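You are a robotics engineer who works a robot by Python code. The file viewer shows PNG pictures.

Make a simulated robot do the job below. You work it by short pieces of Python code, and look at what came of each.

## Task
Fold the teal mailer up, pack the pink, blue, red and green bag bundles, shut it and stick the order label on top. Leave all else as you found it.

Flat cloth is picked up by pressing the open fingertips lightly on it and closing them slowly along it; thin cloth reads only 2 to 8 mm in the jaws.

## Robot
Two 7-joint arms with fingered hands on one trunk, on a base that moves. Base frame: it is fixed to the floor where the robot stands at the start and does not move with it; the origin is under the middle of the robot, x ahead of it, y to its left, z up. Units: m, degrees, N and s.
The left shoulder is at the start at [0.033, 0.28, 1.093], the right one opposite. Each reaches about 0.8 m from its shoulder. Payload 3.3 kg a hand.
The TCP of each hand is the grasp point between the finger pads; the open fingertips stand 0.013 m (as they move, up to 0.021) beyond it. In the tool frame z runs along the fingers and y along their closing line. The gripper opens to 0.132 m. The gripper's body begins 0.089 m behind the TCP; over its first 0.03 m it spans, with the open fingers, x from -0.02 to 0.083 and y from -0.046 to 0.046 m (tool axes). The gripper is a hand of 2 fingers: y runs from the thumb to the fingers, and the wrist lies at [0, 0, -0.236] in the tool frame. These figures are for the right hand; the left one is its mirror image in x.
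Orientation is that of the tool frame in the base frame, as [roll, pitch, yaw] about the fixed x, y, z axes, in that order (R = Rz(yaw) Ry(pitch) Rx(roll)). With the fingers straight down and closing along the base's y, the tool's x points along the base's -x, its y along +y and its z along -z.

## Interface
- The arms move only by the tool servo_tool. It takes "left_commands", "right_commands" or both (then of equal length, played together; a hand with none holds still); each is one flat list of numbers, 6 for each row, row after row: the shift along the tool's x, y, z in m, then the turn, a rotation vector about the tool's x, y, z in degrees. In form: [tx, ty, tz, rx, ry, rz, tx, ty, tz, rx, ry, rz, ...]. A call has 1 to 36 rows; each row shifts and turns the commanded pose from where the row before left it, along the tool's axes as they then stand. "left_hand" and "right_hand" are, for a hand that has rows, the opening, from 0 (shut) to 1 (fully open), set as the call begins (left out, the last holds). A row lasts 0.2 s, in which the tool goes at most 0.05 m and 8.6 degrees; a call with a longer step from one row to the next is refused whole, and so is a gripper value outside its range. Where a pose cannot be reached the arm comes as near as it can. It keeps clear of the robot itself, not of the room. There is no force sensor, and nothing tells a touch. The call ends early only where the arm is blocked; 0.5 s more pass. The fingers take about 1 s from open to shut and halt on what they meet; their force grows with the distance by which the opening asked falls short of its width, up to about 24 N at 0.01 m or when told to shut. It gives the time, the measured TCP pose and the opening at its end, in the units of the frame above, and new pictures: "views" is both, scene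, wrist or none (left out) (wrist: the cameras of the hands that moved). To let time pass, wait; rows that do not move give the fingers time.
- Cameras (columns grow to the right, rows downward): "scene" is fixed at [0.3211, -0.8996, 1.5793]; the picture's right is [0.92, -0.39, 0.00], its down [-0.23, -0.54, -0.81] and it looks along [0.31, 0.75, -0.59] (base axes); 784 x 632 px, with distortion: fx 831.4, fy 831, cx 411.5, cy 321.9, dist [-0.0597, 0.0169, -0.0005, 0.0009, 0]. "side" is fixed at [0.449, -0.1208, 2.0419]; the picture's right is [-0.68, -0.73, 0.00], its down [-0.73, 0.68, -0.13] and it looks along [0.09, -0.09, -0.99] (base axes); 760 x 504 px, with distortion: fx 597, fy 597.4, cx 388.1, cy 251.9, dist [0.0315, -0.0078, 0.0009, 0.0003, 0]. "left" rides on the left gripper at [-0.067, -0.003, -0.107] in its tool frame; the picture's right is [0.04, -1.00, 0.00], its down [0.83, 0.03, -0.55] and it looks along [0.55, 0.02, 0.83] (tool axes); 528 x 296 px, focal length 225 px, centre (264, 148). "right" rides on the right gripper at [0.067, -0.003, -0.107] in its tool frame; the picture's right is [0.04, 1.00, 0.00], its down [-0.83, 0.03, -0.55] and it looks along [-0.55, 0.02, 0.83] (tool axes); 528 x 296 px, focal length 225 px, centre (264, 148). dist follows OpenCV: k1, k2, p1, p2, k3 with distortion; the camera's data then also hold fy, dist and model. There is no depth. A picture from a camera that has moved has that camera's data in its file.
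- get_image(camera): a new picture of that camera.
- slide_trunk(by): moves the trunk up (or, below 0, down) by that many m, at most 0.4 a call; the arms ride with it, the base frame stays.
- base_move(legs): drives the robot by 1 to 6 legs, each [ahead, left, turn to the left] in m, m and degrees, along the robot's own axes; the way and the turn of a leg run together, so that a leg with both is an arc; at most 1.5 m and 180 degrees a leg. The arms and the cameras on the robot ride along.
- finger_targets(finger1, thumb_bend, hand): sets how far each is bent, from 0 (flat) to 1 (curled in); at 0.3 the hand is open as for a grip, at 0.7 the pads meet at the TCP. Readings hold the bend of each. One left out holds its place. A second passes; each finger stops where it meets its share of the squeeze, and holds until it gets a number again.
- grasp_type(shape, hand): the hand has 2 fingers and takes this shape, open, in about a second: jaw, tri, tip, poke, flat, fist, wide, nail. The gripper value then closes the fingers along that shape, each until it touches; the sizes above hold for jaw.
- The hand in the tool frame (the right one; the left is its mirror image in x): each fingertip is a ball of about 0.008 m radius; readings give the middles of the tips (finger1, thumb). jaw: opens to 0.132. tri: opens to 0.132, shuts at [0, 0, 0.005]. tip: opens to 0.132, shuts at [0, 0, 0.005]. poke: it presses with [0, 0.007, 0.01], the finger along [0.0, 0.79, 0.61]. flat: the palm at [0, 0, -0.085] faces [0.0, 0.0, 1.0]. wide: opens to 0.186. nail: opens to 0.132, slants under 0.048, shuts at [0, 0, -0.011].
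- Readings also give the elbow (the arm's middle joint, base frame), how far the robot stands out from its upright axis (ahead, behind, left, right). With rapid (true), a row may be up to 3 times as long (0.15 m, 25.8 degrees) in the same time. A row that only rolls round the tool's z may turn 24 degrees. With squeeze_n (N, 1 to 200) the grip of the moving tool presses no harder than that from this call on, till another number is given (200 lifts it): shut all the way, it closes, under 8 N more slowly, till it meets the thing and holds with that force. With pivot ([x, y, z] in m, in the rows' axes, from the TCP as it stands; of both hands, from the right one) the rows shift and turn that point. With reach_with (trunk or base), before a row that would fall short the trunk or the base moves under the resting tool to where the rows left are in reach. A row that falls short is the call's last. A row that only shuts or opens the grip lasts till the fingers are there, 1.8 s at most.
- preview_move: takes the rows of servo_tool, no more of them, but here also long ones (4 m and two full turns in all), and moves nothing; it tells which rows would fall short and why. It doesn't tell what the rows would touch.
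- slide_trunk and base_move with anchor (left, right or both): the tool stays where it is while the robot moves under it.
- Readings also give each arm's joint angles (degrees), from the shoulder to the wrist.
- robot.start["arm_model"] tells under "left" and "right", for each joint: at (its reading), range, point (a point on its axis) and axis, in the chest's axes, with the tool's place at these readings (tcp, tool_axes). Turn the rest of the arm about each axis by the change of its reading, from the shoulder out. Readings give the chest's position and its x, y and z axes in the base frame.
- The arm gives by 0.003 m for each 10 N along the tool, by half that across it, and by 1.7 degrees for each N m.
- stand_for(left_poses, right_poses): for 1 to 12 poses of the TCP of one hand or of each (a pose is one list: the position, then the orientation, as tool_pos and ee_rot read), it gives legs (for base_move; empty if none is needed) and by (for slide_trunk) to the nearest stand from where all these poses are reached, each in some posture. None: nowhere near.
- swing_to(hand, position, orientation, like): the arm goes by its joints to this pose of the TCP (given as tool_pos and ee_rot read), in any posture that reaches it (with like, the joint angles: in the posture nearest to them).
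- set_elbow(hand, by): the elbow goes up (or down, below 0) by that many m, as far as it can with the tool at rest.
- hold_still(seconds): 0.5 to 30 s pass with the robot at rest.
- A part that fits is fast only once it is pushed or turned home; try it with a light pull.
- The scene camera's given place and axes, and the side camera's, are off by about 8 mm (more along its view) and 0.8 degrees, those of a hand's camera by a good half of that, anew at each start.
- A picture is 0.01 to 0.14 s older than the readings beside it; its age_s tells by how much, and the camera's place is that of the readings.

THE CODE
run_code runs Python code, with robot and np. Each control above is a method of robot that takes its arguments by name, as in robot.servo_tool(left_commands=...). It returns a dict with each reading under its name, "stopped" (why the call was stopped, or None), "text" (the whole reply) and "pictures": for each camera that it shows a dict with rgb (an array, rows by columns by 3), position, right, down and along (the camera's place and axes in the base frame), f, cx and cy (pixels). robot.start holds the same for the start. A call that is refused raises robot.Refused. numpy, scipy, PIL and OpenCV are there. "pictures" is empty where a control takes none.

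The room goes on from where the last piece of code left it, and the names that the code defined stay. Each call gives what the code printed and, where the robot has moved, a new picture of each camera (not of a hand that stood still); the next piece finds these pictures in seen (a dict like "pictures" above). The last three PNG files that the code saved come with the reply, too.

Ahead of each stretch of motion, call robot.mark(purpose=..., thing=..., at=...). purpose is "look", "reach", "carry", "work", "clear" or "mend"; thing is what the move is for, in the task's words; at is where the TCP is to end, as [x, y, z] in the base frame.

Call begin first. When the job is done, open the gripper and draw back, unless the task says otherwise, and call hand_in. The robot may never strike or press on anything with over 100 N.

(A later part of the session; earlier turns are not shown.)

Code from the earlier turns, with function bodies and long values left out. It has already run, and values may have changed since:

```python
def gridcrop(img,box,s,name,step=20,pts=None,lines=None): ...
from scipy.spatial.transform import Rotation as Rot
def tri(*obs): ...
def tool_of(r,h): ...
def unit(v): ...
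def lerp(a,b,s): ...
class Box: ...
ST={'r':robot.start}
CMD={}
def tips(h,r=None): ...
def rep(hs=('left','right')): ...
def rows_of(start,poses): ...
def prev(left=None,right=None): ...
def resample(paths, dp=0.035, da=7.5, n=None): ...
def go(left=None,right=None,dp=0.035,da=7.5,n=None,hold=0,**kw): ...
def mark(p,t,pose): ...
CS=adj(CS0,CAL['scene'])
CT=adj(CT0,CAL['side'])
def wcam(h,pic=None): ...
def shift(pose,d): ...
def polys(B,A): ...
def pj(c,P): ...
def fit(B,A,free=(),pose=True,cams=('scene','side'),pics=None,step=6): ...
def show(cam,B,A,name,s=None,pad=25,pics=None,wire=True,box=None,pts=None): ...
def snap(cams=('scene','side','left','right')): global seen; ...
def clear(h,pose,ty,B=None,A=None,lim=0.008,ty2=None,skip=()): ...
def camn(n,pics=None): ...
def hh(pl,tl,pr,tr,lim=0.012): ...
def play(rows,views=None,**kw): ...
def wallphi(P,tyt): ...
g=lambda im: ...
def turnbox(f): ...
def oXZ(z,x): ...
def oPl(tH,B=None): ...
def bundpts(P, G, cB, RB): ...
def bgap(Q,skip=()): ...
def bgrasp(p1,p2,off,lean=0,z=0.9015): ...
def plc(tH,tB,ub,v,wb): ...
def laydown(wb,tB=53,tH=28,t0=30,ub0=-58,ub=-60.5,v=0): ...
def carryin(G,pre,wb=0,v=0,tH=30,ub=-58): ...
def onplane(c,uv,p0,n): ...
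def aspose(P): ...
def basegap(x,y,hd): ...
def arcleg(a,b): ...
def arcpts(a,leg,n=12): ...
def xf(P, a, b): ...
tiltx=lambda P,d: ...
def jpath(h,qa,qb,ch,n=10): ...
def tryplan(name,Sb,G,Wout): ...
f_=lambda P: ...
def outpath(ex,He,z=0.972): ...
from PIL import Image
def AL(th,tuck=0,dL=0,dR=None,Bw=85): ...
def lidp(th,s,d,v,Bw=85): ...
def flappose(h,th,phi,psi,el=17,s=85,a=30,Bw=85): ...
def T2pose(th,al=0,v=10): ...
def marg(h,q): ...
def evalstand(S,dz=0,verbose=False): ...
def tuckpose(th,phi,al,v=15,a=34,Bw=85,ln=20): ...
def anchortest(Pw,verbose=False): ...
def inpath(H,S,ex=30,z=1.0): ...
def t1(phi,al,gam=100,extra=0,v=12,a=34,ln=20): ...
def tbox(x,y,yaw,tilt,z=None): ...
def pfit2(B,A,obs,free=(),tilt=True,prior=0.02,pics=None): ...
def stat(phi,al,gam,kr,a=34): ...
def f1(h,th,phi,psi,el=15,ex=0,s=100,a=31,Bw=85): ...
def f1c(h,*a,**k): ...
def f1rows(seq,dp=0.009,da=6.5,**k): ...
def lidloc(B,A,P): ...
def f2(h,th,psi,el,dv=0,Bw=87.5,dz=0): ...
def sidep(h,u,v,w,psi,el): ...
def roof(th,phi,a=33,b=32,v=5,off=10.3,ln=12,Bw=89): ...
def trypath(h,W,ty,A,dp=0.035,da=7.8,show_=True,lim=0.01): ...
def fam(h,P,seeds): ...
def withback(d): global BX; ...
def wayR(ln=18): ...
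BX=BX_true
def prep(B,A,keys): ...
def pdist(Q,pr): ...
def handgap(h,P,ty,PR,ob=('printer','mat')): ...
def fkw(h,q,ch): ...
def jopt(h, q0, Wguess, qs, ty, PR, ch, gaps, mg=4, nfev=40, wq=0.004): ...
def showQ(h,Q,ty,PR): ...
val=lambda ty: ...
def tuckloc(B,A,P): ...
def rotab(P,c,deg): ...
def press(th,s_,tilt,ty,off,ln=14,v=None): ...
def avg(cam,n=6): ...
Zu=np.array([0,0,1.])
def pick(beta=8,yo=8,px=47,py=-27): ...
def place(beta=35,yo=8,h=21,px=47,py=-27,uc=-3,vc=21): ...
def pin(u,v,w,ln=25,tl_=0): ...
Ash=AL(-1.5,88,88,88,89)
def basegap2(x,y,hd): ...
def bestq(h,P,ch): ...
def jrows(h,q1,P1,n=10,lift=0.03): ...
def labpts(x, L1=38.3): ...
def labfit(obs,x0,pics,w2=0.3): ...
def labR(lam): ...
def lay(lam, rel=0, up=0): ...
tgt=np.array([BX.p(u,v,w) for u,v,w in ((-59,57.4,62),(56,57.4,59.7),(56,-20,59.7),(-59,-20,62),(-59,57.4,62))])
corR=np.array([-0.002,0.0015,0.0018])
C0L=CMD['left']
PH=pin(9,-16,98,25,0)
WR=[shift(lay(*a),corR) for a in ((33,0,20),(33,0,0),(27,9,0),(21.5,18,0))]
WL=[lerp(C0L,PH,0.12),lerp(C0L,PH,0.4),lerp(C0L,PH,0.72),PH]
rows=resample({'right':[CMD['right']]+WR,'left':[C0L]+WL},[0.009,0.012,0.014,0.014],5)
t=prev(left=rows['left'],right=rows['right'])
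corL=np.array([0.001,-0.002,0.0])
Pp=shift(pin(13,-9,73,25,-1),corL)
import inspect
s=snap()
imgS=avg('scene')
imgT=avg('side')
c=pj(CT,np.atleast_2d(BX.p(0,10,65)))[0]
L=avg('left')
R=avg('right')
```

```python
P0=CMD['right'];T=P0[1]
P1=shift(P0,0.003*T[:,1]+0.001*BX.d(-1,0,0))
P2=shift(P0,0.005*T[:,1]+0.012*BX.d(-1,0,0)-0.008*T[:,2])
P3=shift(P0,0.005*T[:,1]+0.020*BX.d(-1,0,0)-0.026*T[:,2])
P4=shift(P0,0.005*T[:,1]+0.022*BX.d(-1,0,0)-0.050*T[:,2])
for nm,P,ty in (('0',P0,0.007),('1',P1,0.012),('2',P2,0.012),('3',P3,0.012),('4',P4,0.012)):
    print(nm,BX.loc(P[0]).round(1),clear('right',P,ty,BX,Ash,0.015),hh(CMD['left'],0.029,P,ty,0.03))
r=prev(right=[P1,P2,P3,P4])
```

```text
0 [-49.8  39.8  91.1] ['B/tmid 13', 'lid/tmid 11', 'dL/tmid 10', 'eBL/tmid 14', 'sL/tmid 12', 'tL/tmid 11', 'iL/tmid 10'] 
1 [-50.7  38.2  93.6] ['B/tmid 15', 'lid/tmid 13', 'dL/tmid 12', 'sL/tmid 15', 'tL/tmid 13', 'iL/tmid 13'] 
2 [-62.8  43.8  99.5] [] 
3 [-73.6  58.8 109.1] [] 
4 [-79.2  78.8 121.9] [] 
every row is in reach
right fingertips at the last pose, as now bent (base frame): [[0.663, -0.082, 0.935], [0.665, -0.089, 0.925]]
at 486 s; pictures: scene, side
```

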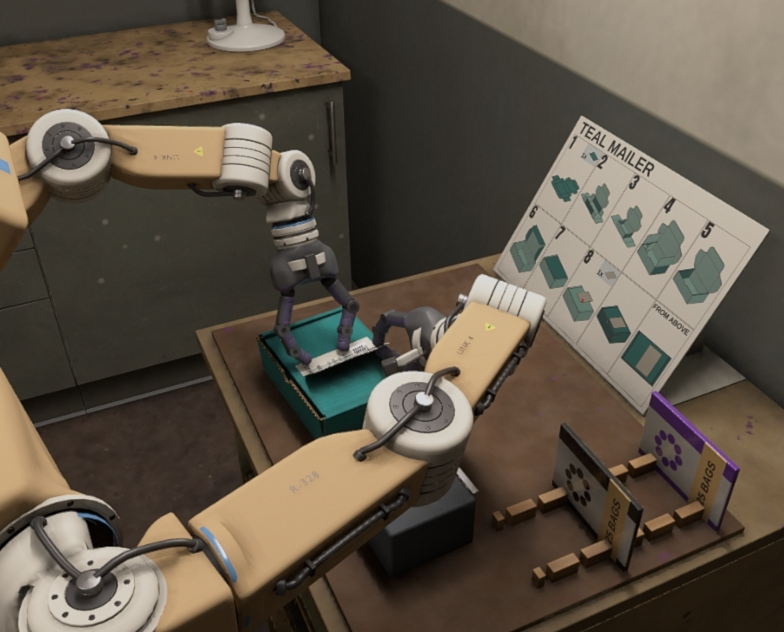

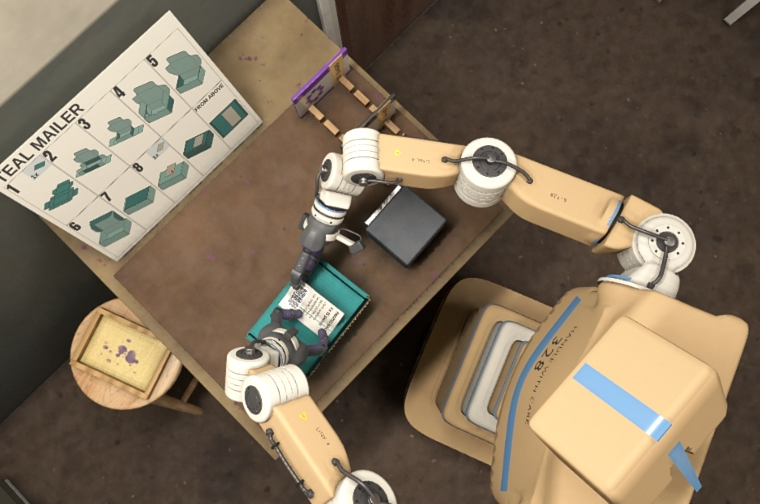

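```python
mark('clear','order label',P4)
P05=lerp(P0,P1,0.6)
r=play({'right':[P05,P1,P2,P3,P4]},right_hand=0.08)
rep()
def lookL():
    imgS=avg('scene'); imgT=avg('side')
    c=pj(CS,np.atleast_2d(BX.p(0,10,65)))[0]
    gridcrop(g(imgS),(int(c[0]-130),int(c[1]-120),int(c[0]+130),int(c[1]+100)),5,'/tmp/a.png',step=0,lines=[pj(CS,tgt)])
    c=pj(CT,np.atleast_2d(BX.p(0,10,65)))[0]
    gridcrop(g(imgT),(int(c[0]-90),int(c[1]-90),int(c[0]+90),int(c[1]+90)),6,'/tmp/b.png',step=0,lines=[pj(CT,tgt)])
    L=avg('left');R=avg('right')
    Image.fromarray(np.vstack([g(L),g(R)])).resize((1056,1184),Image.BICUBIC).save('/tmp/c.png')
    return imgS,imgT,L,R
I1=lookL()
```

```text
left [ 0.5608 -0.0144  0.8892]  dev mm [0.7 1.4 1.6] deg [-0.1 -0.6 -0.3] gap 0.04 q [114.9, -1.5, -134.7, 48.4, -36.8, 62.8, -28.4] tips [[0.0001, 0.0284, 0.0065], [-0.0005, -0.0308, 0.0051]]
right [ 0.6659 -0.0898  0.9323]  dev mm [ 1.8 -1.5  0.3] deg [-0.   0.  -0.2] gap 0.0123 q [98.0, 7.2, -97.3, 24.8, -54.4, 58.5, 47.6] tips [[-0.0001, 0.0136, 0.0051], [-0.0013, -0.0139, 0.0034]]
at 488 s; pictures: scene, right, side, a.png, b.png, c.png
```

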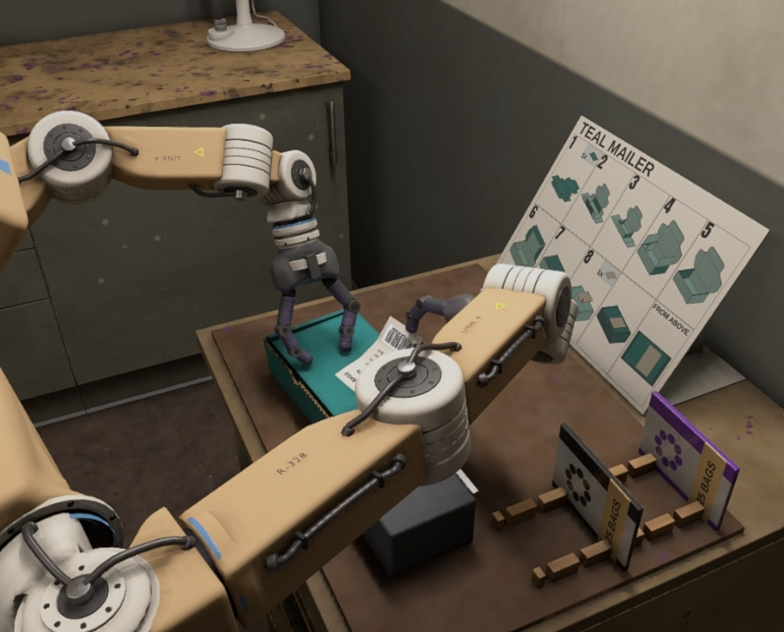

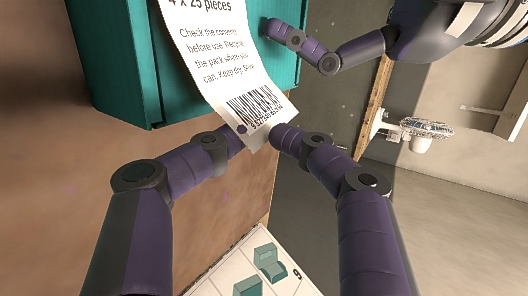

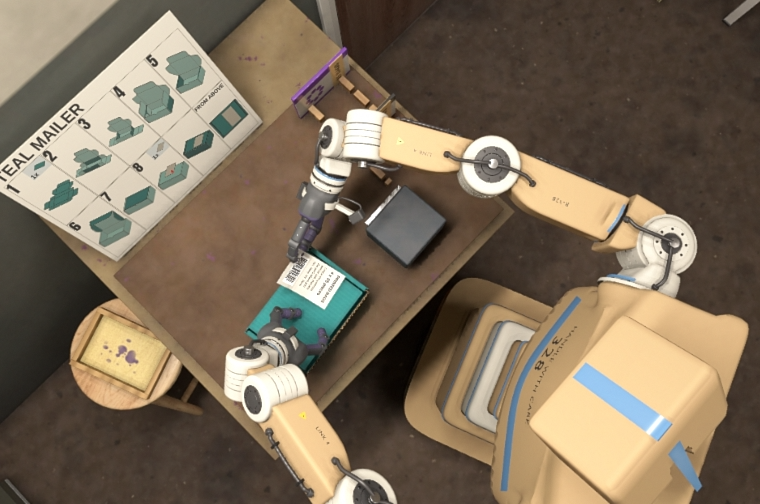

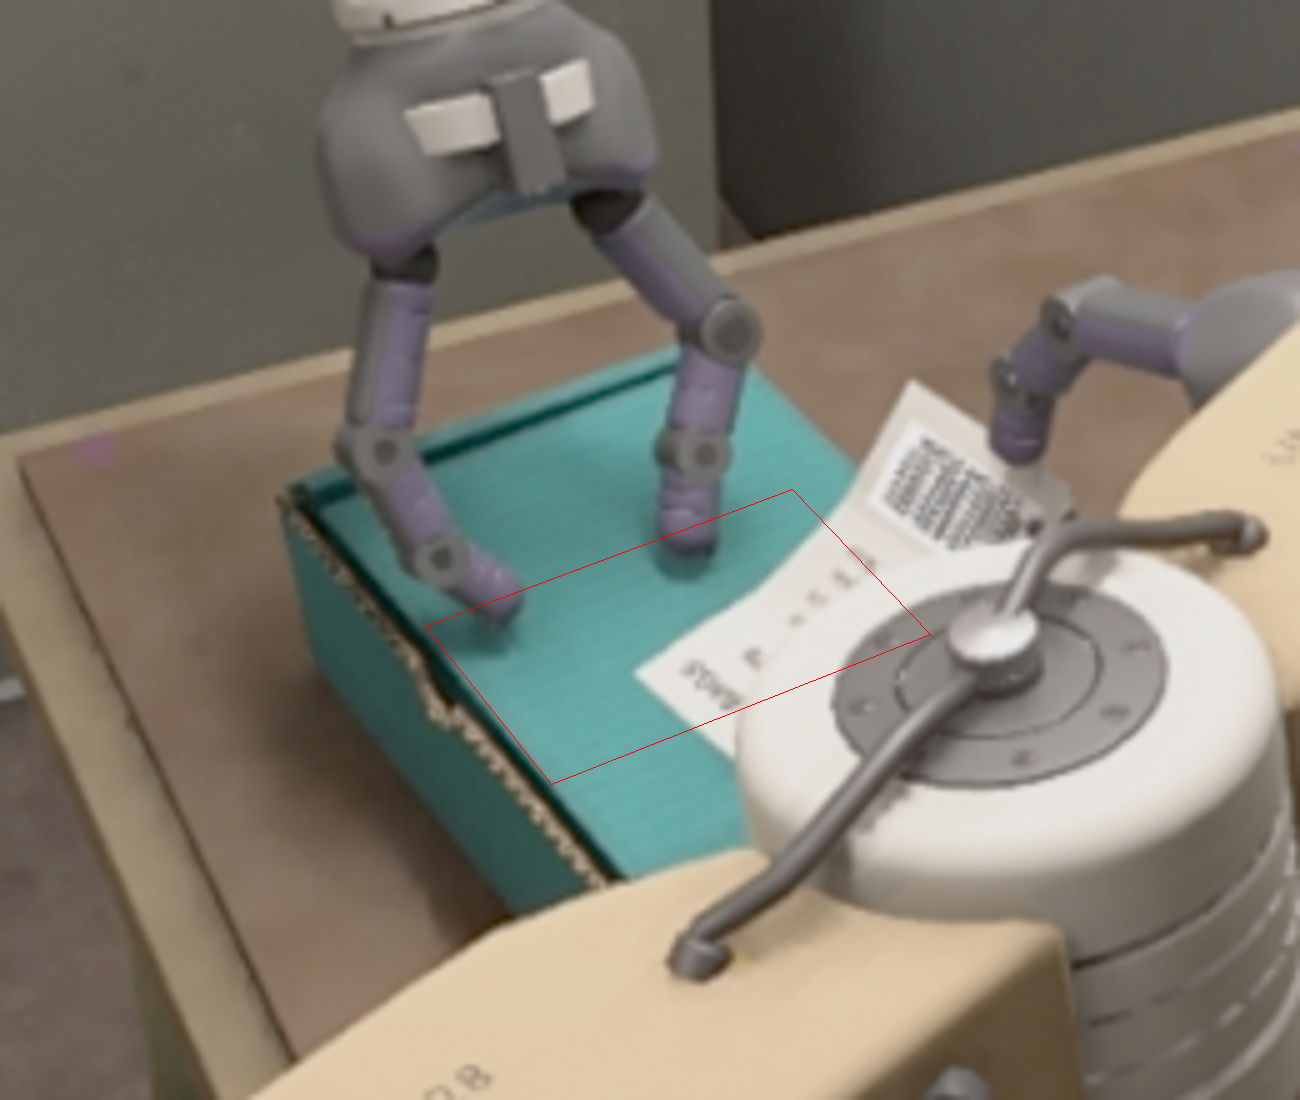

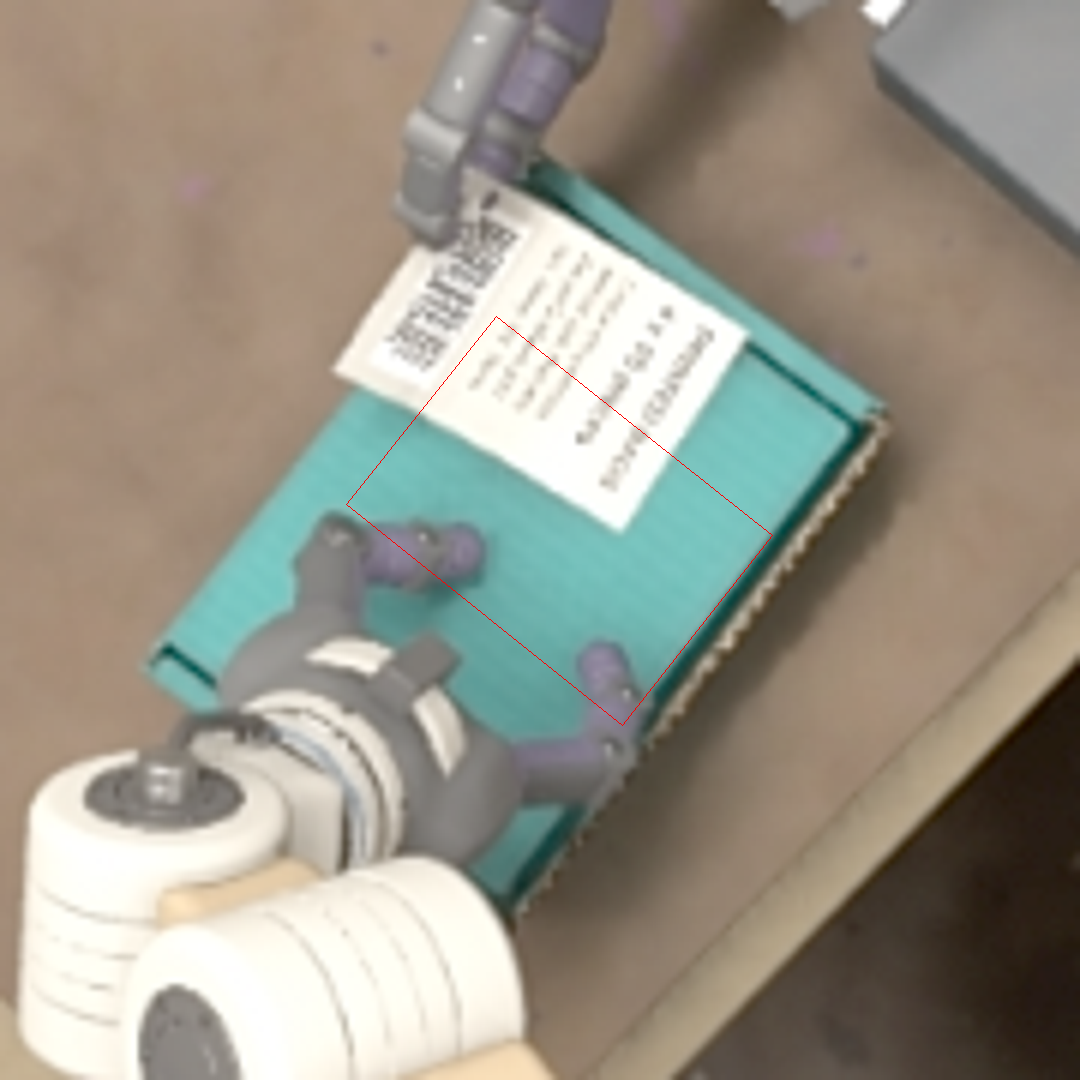

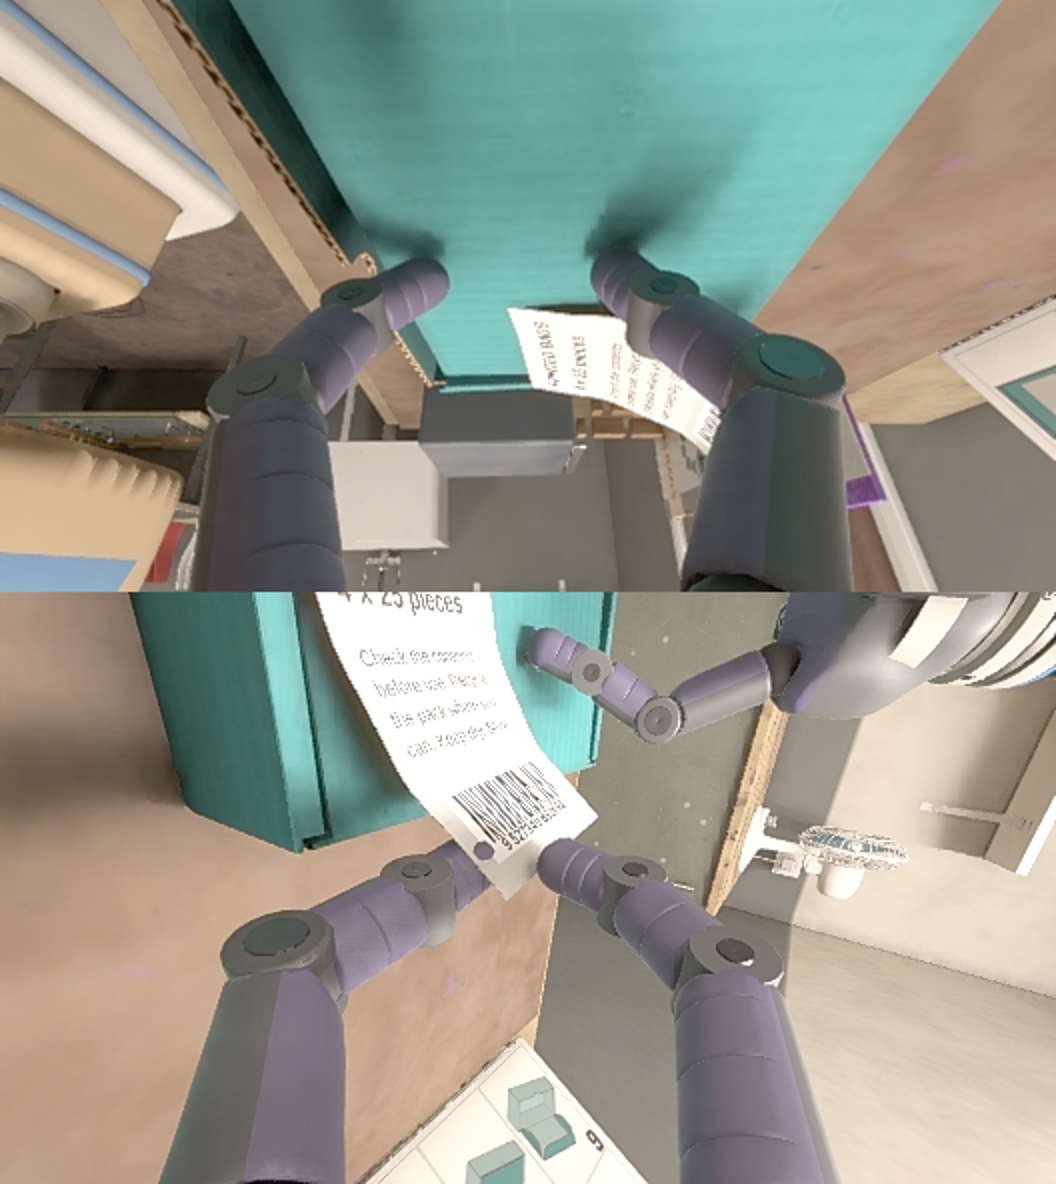

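```python
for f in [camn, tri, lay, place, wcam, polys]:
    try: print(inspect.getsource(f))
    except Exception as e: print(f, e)
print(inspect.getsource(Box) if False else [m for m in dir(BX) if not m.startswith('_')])
print(ST['r']['text'])
imgS,imgT,L,R=I1
gridcrop(R,(140,0,340,180),6,'/tmp/a.png',step=20)
gridcrop(g(imgT),(240,235,380,385),8,'/tmp/b.png',step=20)
gridcrop(L,(160,100,400,260),5.5,'/tmp/c.png',step=20)
```

```text
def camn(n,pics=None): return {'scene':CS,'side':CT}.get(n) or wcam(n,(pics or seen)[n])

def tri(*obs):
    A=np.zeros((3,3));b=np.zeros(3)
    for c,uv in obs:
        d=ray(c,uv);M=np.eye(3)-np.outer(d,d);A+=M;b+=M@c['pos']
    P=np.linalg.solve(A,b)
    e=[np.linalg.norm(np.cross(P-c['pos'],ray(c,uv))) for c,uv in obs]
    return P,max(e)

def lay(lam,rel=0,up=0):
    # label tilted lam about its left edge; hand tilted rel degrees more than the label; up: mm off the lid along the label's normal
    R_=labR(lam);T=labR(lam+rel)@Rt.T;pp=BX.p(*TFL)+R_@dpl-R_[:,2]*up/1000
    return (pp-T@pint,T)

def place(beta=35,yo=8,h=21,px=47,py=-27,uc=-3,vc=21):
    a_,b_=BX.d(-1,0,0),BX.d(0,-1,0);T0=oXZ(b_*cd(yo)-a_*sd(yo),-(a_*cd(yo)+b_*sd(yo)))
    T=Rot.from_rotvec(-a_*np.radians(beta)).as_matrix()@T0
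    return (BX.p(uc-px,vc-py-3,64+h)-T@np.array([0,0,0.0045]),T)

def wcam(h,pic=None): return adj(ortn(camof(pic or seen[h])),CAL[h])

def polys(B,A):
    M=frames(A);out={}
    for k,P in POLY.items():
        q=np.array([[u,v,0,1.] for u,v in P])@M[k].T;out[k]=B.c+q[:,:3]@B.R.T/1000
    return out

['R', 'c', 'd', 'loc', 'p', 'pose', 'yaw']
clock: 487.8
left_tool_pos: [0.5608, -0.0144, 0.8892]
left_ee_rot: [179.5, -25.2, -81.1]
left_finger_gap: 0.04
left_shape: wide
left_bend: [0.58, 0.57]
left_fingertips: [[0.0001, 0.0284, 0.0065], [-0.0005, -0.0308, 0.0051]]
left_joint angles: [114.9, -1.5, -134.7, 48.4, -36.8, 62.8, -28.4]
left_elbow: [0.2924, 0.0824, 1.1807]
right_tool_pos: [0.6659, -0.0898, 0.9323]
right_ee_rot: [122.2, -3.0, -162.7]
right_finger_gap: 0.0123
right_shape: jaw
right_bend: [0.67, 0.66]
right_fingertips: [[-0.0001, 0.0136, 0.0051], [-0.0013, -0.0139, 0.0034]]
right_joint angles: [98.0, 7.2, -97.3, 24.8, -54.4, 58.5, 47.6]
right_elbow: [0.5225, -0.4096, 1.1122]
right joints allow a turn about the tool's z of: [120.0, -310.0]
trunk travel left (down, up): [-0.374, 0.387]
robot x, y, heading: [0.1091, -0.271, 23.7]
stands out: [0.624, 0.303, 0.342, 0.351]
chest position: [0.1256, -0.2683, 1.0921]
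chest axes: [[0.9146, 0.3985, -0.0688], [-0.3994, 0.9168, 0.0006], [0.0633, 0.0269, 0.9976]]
at 488 s; pictures: a.png, b.png, c.png
```

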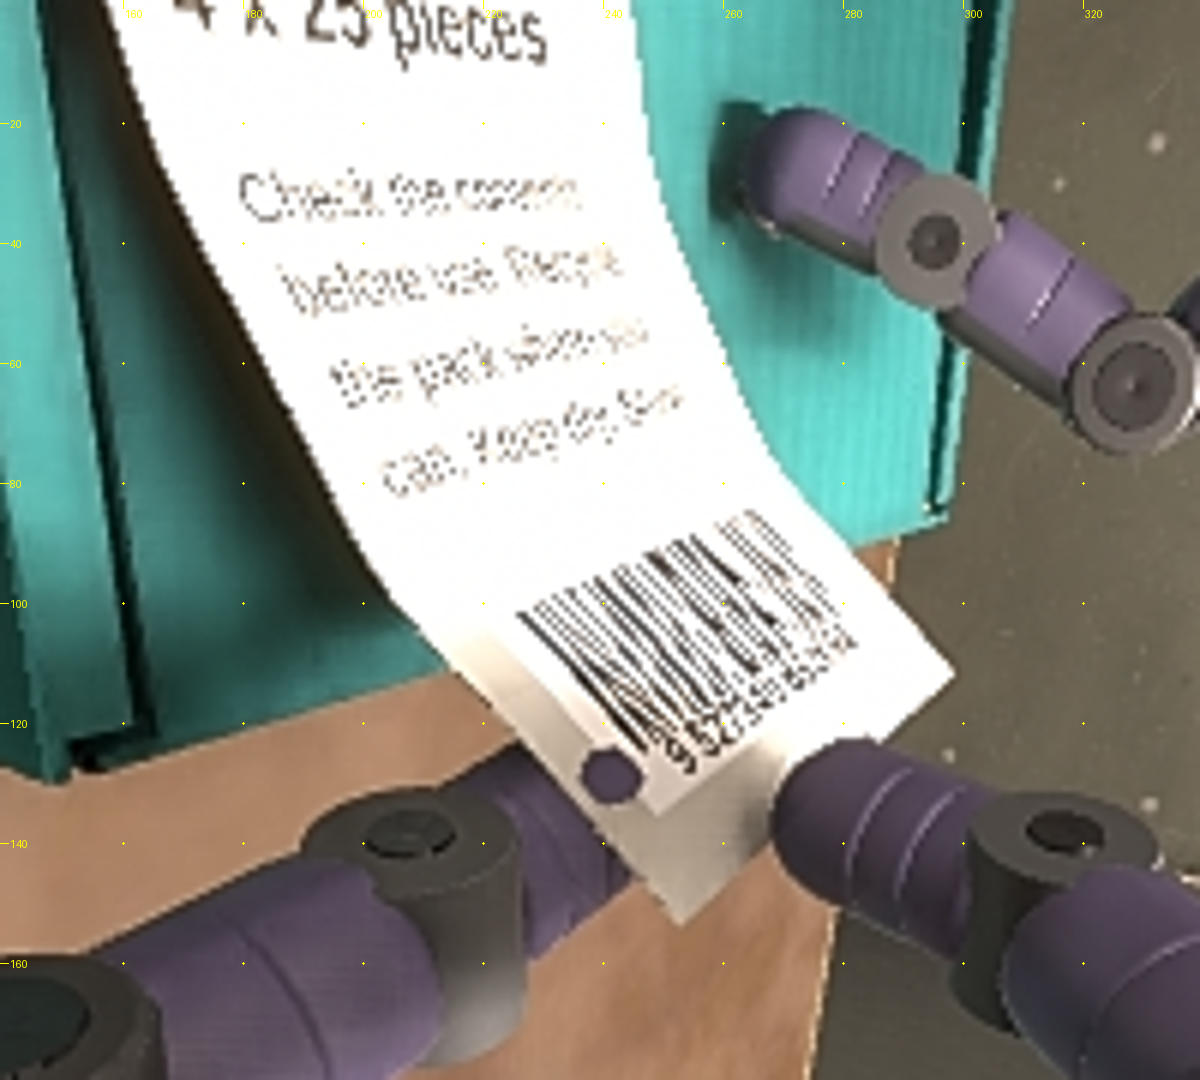

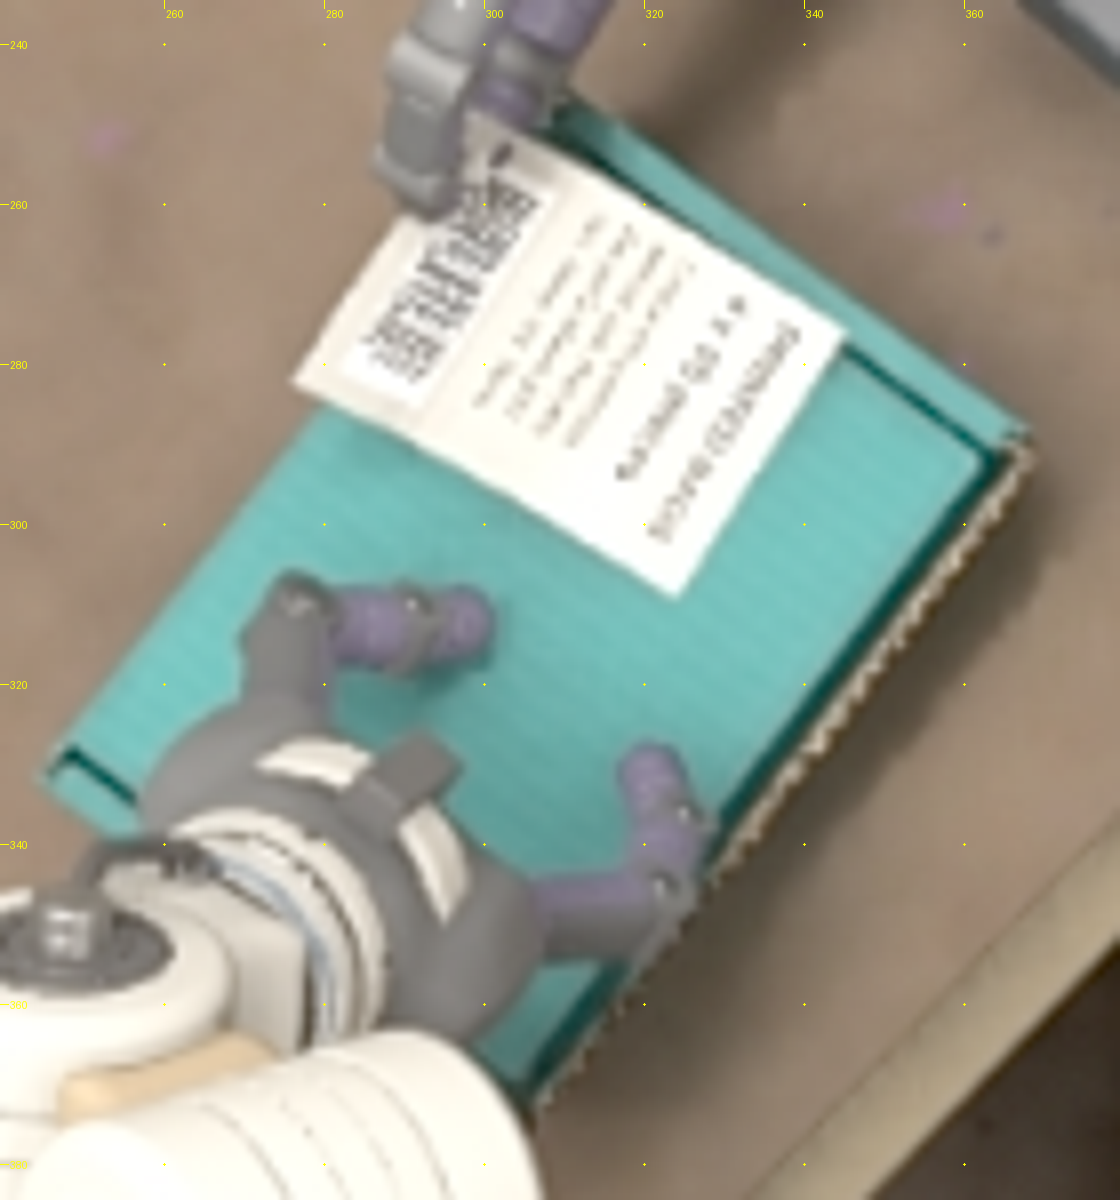

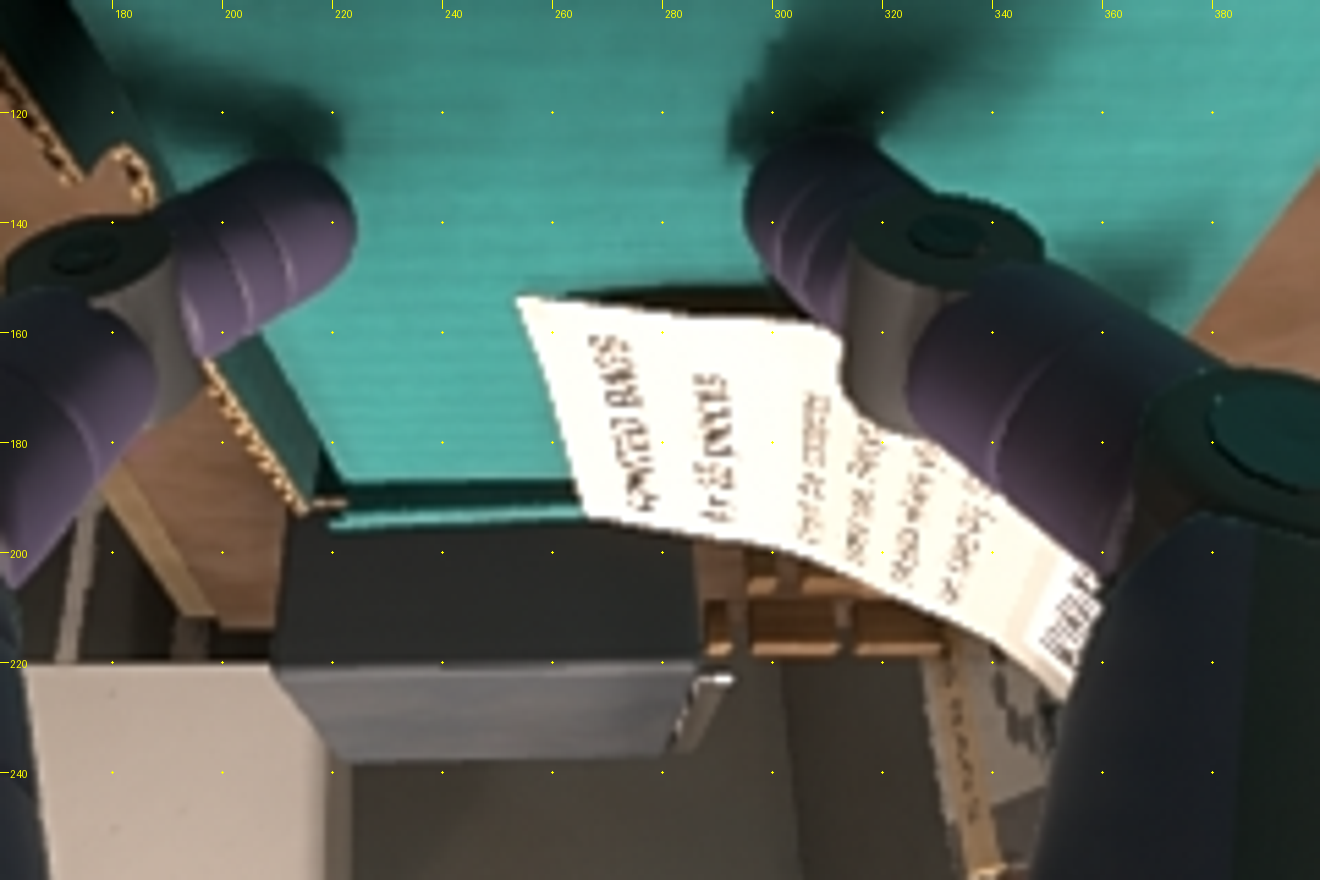

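```python
s=snap()
cL=wcam('left');cR=wcam('right')
NL,e1=tri((CT,(324.3,309.0)),(cL,(253.3,153.6)),(CS,(334.3,373.9)))
NR,e2=tri((CT,(345.4,275.8)),(cL,(265.8,193.6)))
FL,e3=tri((CT,(275.7,282.2)),(cR,(298.8,111.7)),(CS,(389.9,315.5)))
FR,e4=tri((CT,(297.5,248.3)),(cR,(253,153.3)))
DOT,e5=tri((CT,(302.3,253.8)),(cR,(241.3,128.8)))
pR,TR=tool_of(ST['r'],'right')
for n,P,e in (('NL',NL,e1),('NR',NR,e2),('FL',FL,e3),('FR',FR,e4),('dot',DOT,e5)):
    print(n,BX.loc(P).round(1),'err %.1f'%(e*1000),'tool',((P-pR)@TR*1000).round(1))
print('tipsR',[BX.loc(t).round(1) for t in tips('right')],'tipsL',[BX.loc(t).round(1) for t in tips('left')])
print(np.linalg.norm(NL-NR),np.linalg.norm(FL-FR),np.linalg.norm(NL-FL),np.linalg.norm(NR-FR))
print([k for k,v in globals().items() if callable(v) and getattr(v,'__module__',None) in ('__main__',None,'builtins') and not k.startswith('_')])
print(Ash)
```

```text
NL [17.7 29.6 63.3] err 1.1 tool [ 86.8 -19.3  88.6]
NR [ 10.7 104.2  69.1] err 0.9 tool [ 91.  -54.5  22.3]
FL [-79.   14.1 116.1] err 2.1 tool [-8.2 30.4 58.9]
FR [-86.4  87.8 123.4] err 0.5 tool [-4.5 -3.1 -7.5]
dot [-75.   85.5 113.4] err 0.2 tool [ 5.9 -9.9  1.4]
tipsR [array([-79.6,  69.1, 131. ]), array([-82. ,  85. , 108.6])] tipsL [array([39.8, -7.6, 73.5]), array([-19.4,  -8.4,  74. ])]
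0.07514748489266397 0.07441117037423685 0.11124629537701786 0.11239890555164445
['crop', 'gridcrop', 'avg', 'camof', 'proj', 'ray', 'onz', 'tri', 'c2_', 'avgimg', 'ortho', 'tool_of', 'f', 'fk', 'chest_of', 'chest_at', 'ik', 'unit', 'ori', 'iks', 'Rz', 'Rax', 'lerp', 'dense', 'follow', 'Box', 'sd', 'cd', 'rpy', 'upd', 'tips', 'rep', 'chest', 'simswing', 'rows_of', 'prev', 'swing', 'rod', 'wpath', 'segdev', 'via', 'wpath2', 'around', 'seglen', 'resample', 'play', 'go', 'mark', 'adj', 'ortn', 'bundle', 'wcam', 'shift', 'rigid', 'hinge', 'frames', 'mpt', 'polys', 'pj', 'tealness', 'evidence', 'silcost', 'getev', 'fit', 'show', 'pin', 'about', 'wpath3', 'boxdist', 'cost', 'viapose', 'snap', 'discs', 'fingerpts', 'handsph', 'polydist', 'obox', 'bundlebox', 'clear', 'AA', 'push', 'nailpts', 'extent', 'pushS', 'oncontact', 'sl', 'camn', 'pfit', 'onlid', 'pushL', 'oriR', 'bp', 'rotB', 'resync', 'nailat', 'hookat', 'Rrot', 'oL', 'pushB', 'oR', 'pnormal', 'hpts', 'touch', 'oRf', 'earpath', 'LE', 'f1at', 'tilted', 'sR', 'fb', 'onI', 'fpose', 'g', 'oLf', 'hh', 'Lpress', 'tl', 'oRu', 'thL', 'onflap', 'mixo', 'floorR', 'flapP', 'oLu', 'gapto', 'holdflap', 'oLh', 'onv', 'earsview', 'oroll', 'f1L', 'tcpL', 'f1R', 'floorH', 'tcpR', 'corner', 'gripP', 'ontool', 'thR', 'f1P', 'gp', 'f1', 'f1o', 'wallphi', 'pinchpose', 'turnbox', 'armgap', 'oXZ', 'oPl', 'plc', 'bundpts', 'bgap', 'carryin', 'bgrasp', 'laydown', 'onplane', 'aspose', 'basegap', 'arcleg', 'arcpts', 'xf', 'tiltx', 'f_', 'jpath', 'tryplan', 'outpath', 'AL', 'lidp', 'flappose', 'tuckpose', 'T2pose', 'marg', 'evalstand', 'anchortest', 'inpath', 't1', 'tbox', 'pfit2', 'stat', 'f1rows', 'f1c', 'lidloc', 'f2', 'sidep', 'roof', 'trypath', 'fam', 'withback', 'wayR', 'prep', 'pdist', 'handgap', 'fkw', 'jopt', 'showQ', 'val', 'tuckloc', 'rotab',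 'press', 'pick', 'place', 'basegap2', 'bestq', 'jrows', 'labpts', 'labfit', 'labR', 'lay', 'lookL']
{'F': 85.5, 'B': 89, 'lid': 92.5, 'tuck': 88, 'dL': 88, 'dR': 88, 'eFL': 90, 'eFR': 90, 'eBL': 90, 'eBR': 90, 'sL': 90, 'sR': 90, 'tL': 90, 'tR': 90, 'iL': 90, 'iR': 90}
at 488 s; pictures: none, as the robot has not moved
```

```python
BX_old=BX
Bn,An=fit(BX,Ash,cams=('scene','side','left','right'))
print('shift',BX.loc(Bn.c).round(1))
obs=[('side','NL',(324.3,309.0)),('left','NL',(253.3,153.6)),('scene','NL',(334.3,373.9)),('side','NR',(345.4,275.8)),('left','NR',(265.8,193.6)),
('side','FL',(275.7,282.2)),('right','FL',(298.8,111.7)),('scene','FL',(389.9,315.5)),('right','FR',(253,153.3)),
('right','1R',(204,98.5)),('right','1L',(268,75)),('right','2R',(165.5,25)),('right','2L',(248,27)),('left','2R',(301,199.5)),('left','1R',(343,217))]
a=unit((DOT-FR));b=unit(FL-FR);a=unit(a-b*(a@b))
x0=np.r_[FR*1000,Rot.from_matrix(np.column_stack([a,b,np.cross(a,b)])).as_rotvec(),-20,-20]
# NB: labpts measures both bends from the far patch
x1=labfit([(c,k,np.array(uv)) for c,k,uv in obs],x0,seen,w2=0.01)
Pn=labpts(x1)
for k,v in Pn.items(): print(k,Bn.loc(v).round(1),'tool',((v-pR)@TR*1000).round(1))
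Rl_=Rot.from_rotvec(x1[3:6]).as_matrix();print('axes in tool',(TR.T@Rl_).round(3))
for nm,t in zip(('f','t'),tips('right')): print(nm,((t-Pn['FR'])@Rl_*1000).round(1))
ol=np.array([Pn[k] for k in ('FR','1R','2R','NR','NL','2L','1L','FL','FR')])
gridcrop(I1[3],(120,0,340,180),5,'/tmp/a.png',step=0,lines=[pj(cR,ol)])
show('side',Bn,Ash,'/tmp/b.png',pts=ol)
show('left',Bn,Ash,'/tmp/c.png',pts=ol)
```

```text
box [ 0.5841 -0.0273] -169.03 {}
shift [-9.7  6.1  0. ]
res [-0.3  0.5  0.7 -2.  -0.9 -1.8  0.5  0.3  0.7  1.4  1.   0.1  0.5 -0.1 -0.7 -2.5 -0.6  1.1 -0.4 -0.1 -0.3 -0.2 -0.1 -1.8 -1.1 -1.2  3.5  0.2  0.4  0.   0.
  0. ] bends [-19.7 -18.5]
FR [-71.7  88.  125.4] tool [ -1.8  -3.3 -11.4]
FL [-67.9  11.  118.6] tool [-7.  32.2 57.3]
1R [-46.8  91.8  96.5] tool [ 21.7 -29.3   3.9]
1L [-43.   14.8  89.7] tool [16.6  6.1 72.5]
2R [-13.5  95.1  77.7] tool [ 54.1 -46.5  15.1]
2L [-9.8 18.  70.9] tool [ 49.  -11.   83.8]
NR [24.  97.5 70.4] tool [ 91.3 -53.4  21.5]
NL [27.8 20.5 63.6] tool [ 86.2 -17.9  90.1]
axes in tool [[ 0.616 -0.066 -0.785]
 [-0.68   0.458 -0.572]
 [ 0.397  0.886  0.237]]
f [-3.9 22.2 -7.1]
t [13.4  8.2  9.2]
at 488 s; pictures: a.png, b.png, c.png
```

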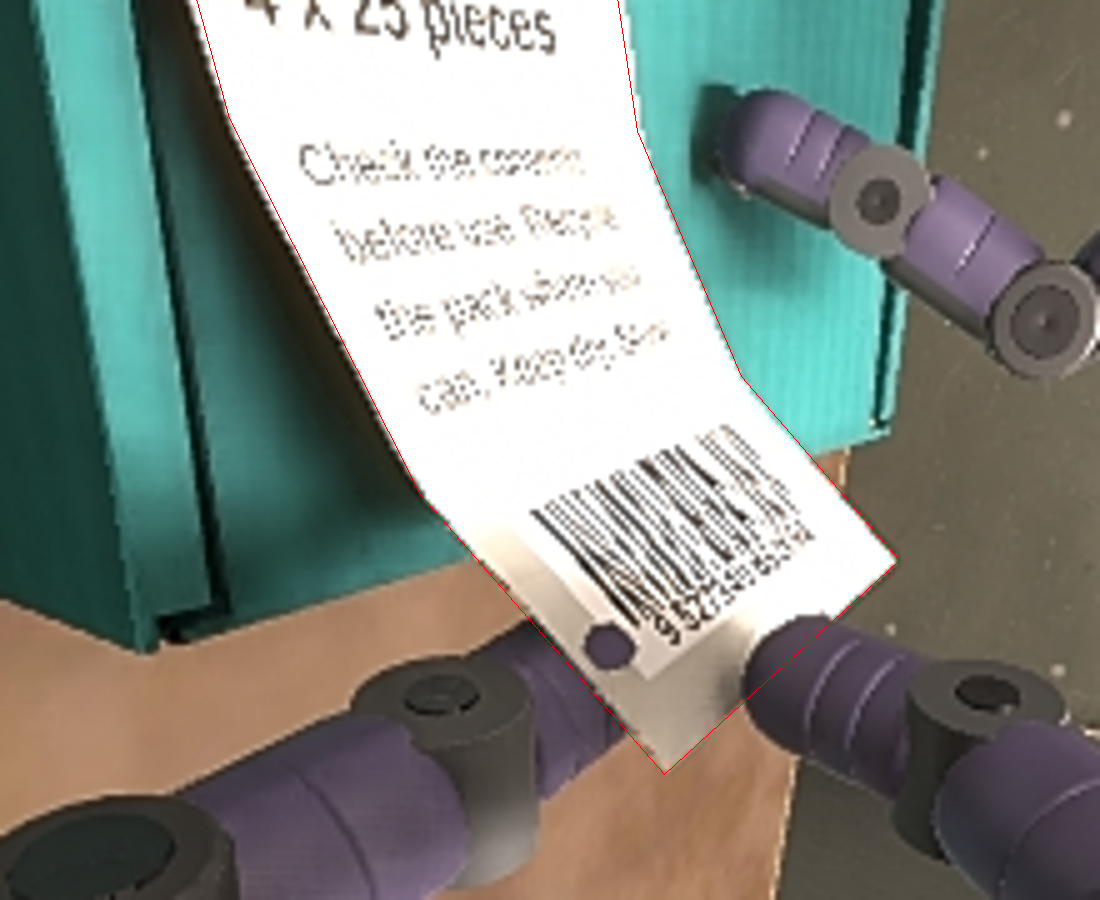

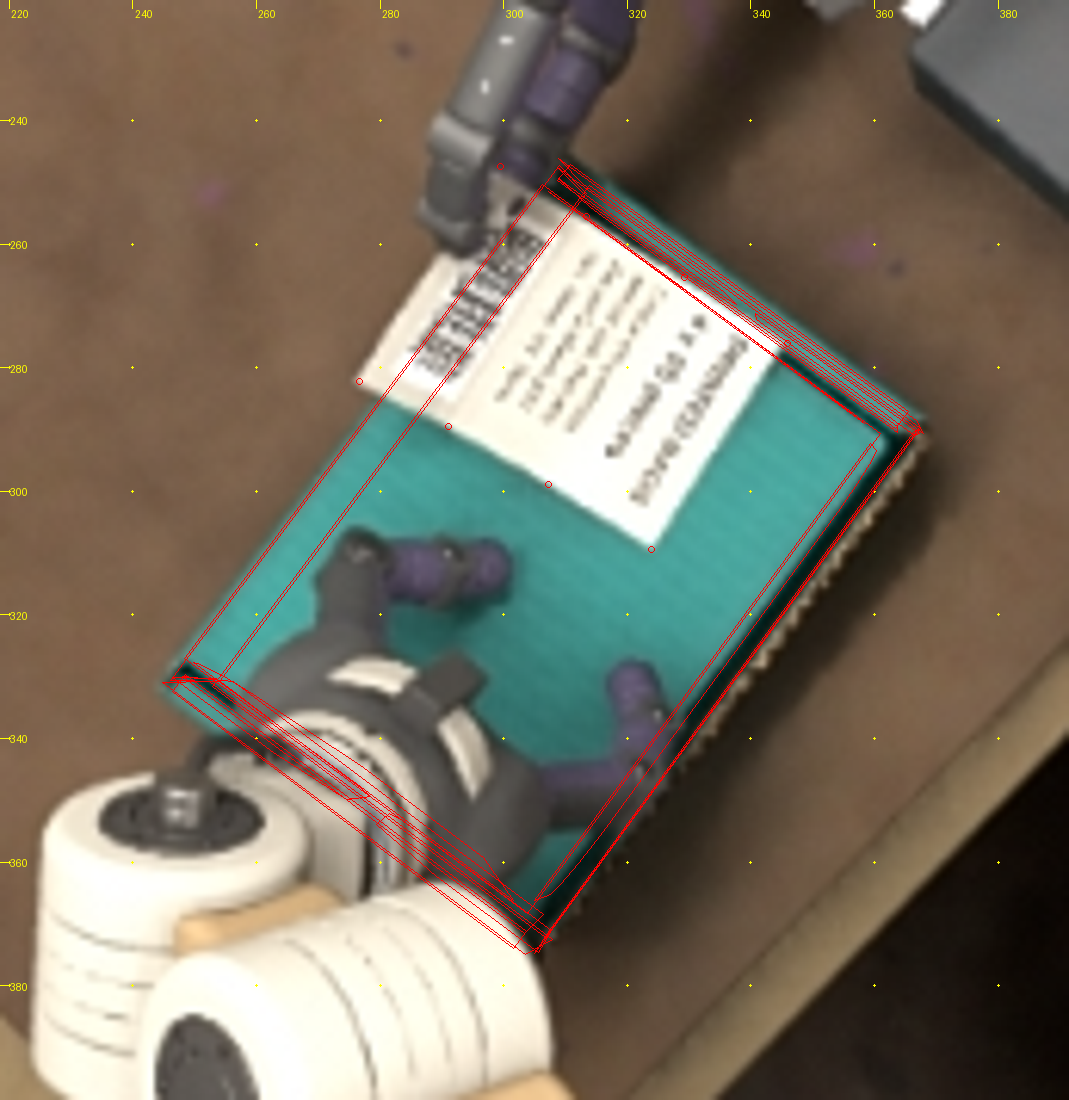

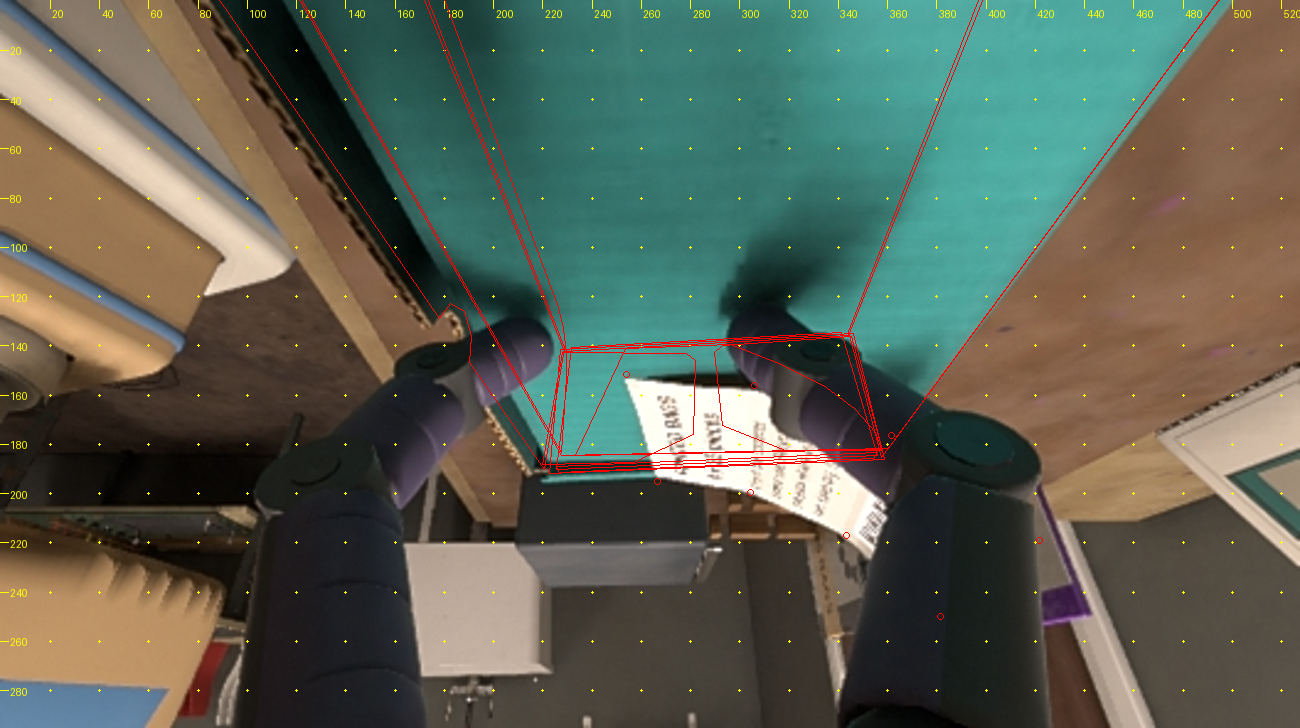

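```python
BX=Bn
tgt=np.array([BX.p(*BX_old.loc(p)) for p in tgt])
C0=CMD['right'];thb=np.array([-0.0013,-0.0139,0.0034])
def rollth(ang):
    T=C0[1]@Rot.from_rotvec([0,0,np.radians(ang)]).as_matrix()
    return (C0[0]+C0[1]@thb-T@thb,T)
rowsR=[rollth(a) for a in np.linspace(0,-34,5)[1:]]
for P in rowsR: print(BX.loc(P[0]).round(1),clear('right',P,0.0137,BX,Ash,0.02),hh(CMD['left'],0.029,P,0.0137,0.03))
print(np.round(np.reshape(rows_of(C0,rowsR),(-1,6)),4))
r=prev(right=rowsR)
```

```text
[-65.   75.5 121.7] [] 
[-63.   76.1 121.3] [] 
[-61.2  76.8 120.6] [] 
[-59.5  77.6 119.6] [] 
[[ 0.002  -0.0003  0.     -0.     -0.     -8.5   ]
 [ 0.002  -0.0003  0.      0.     -0.     -8.5   ]
 [ 0.002  -0.0003 -0.      0.      0.     -8.5   ]
 [ 0.002  -0.0003  0.     -0.      0.     -8.5   ]]
every row is in reach
right fingertips at the last pose, as now bent (base frame): [[0.649, -0.086, 0.937], [0.666, -0.094, 0.917]]
at 488 s; pictures: scene, side
```

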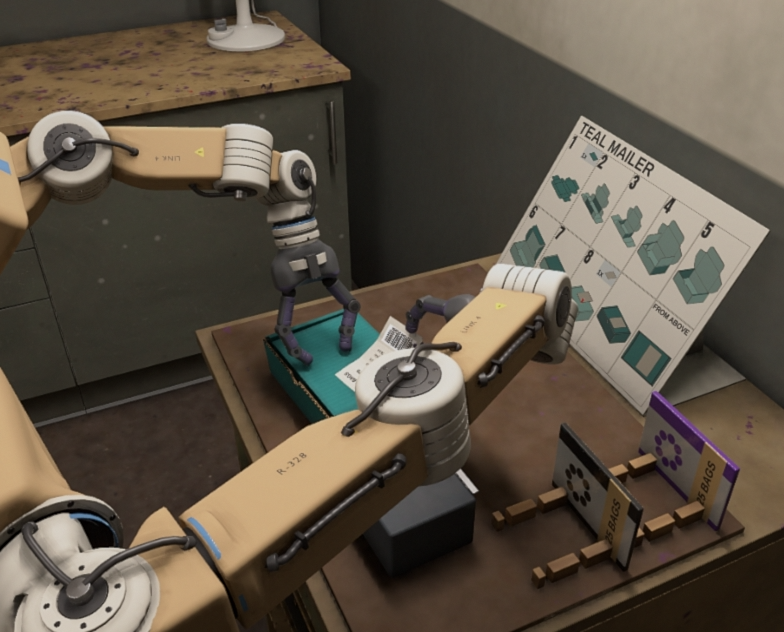

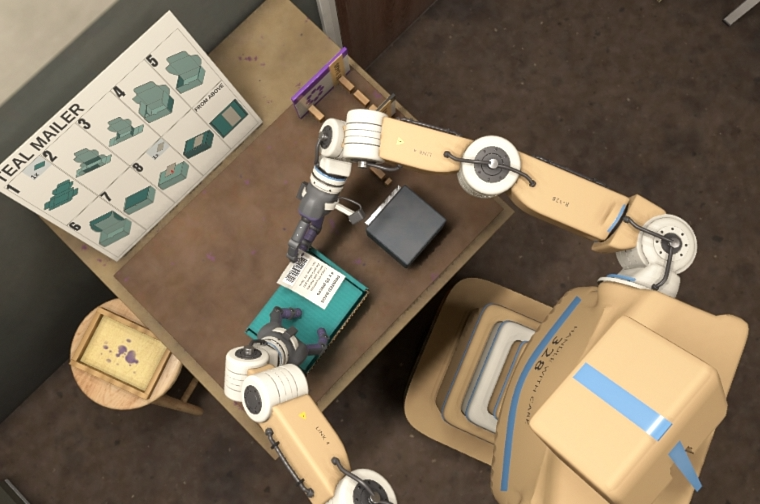

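```python
mark('mend','order label',rowsR[-1])
r=play({'right':rowsR})
rep()
I2=lookL()
gridcrop(I2[3],(140,0,380,200),5,'/tmp/a.png',step=20)
```

```text
left [ 0.5606 -0.014   0.8892]  dev mm [0.5 1.8 1.6] deg [-0.1 -0.5 -0.2] gap 0.0384 q [115.0, -1.5, -134.7, 48.4, -36.9, 62.8, -28.4] tips [[0.0001, 0.0284, 0.0065], [0.0002, -0.0282, 0.0053]]
right [ 0.6581 -0.0937  0.929 ]  dev mm [ 0.8 -1.5 -0.7] deg [ 0.2  0.1 -0.1] gap 0.0113 q [97.1, 15.2, -93.8, 40.7, -48.7, 50.7, 20.9] tips [[-0.0001, 0.0136, 0.0051], [-0.0013, -0.0139, 0.0034]]
at 490 s; pictures: scene, right, side, b.png, c.png, a.png
```

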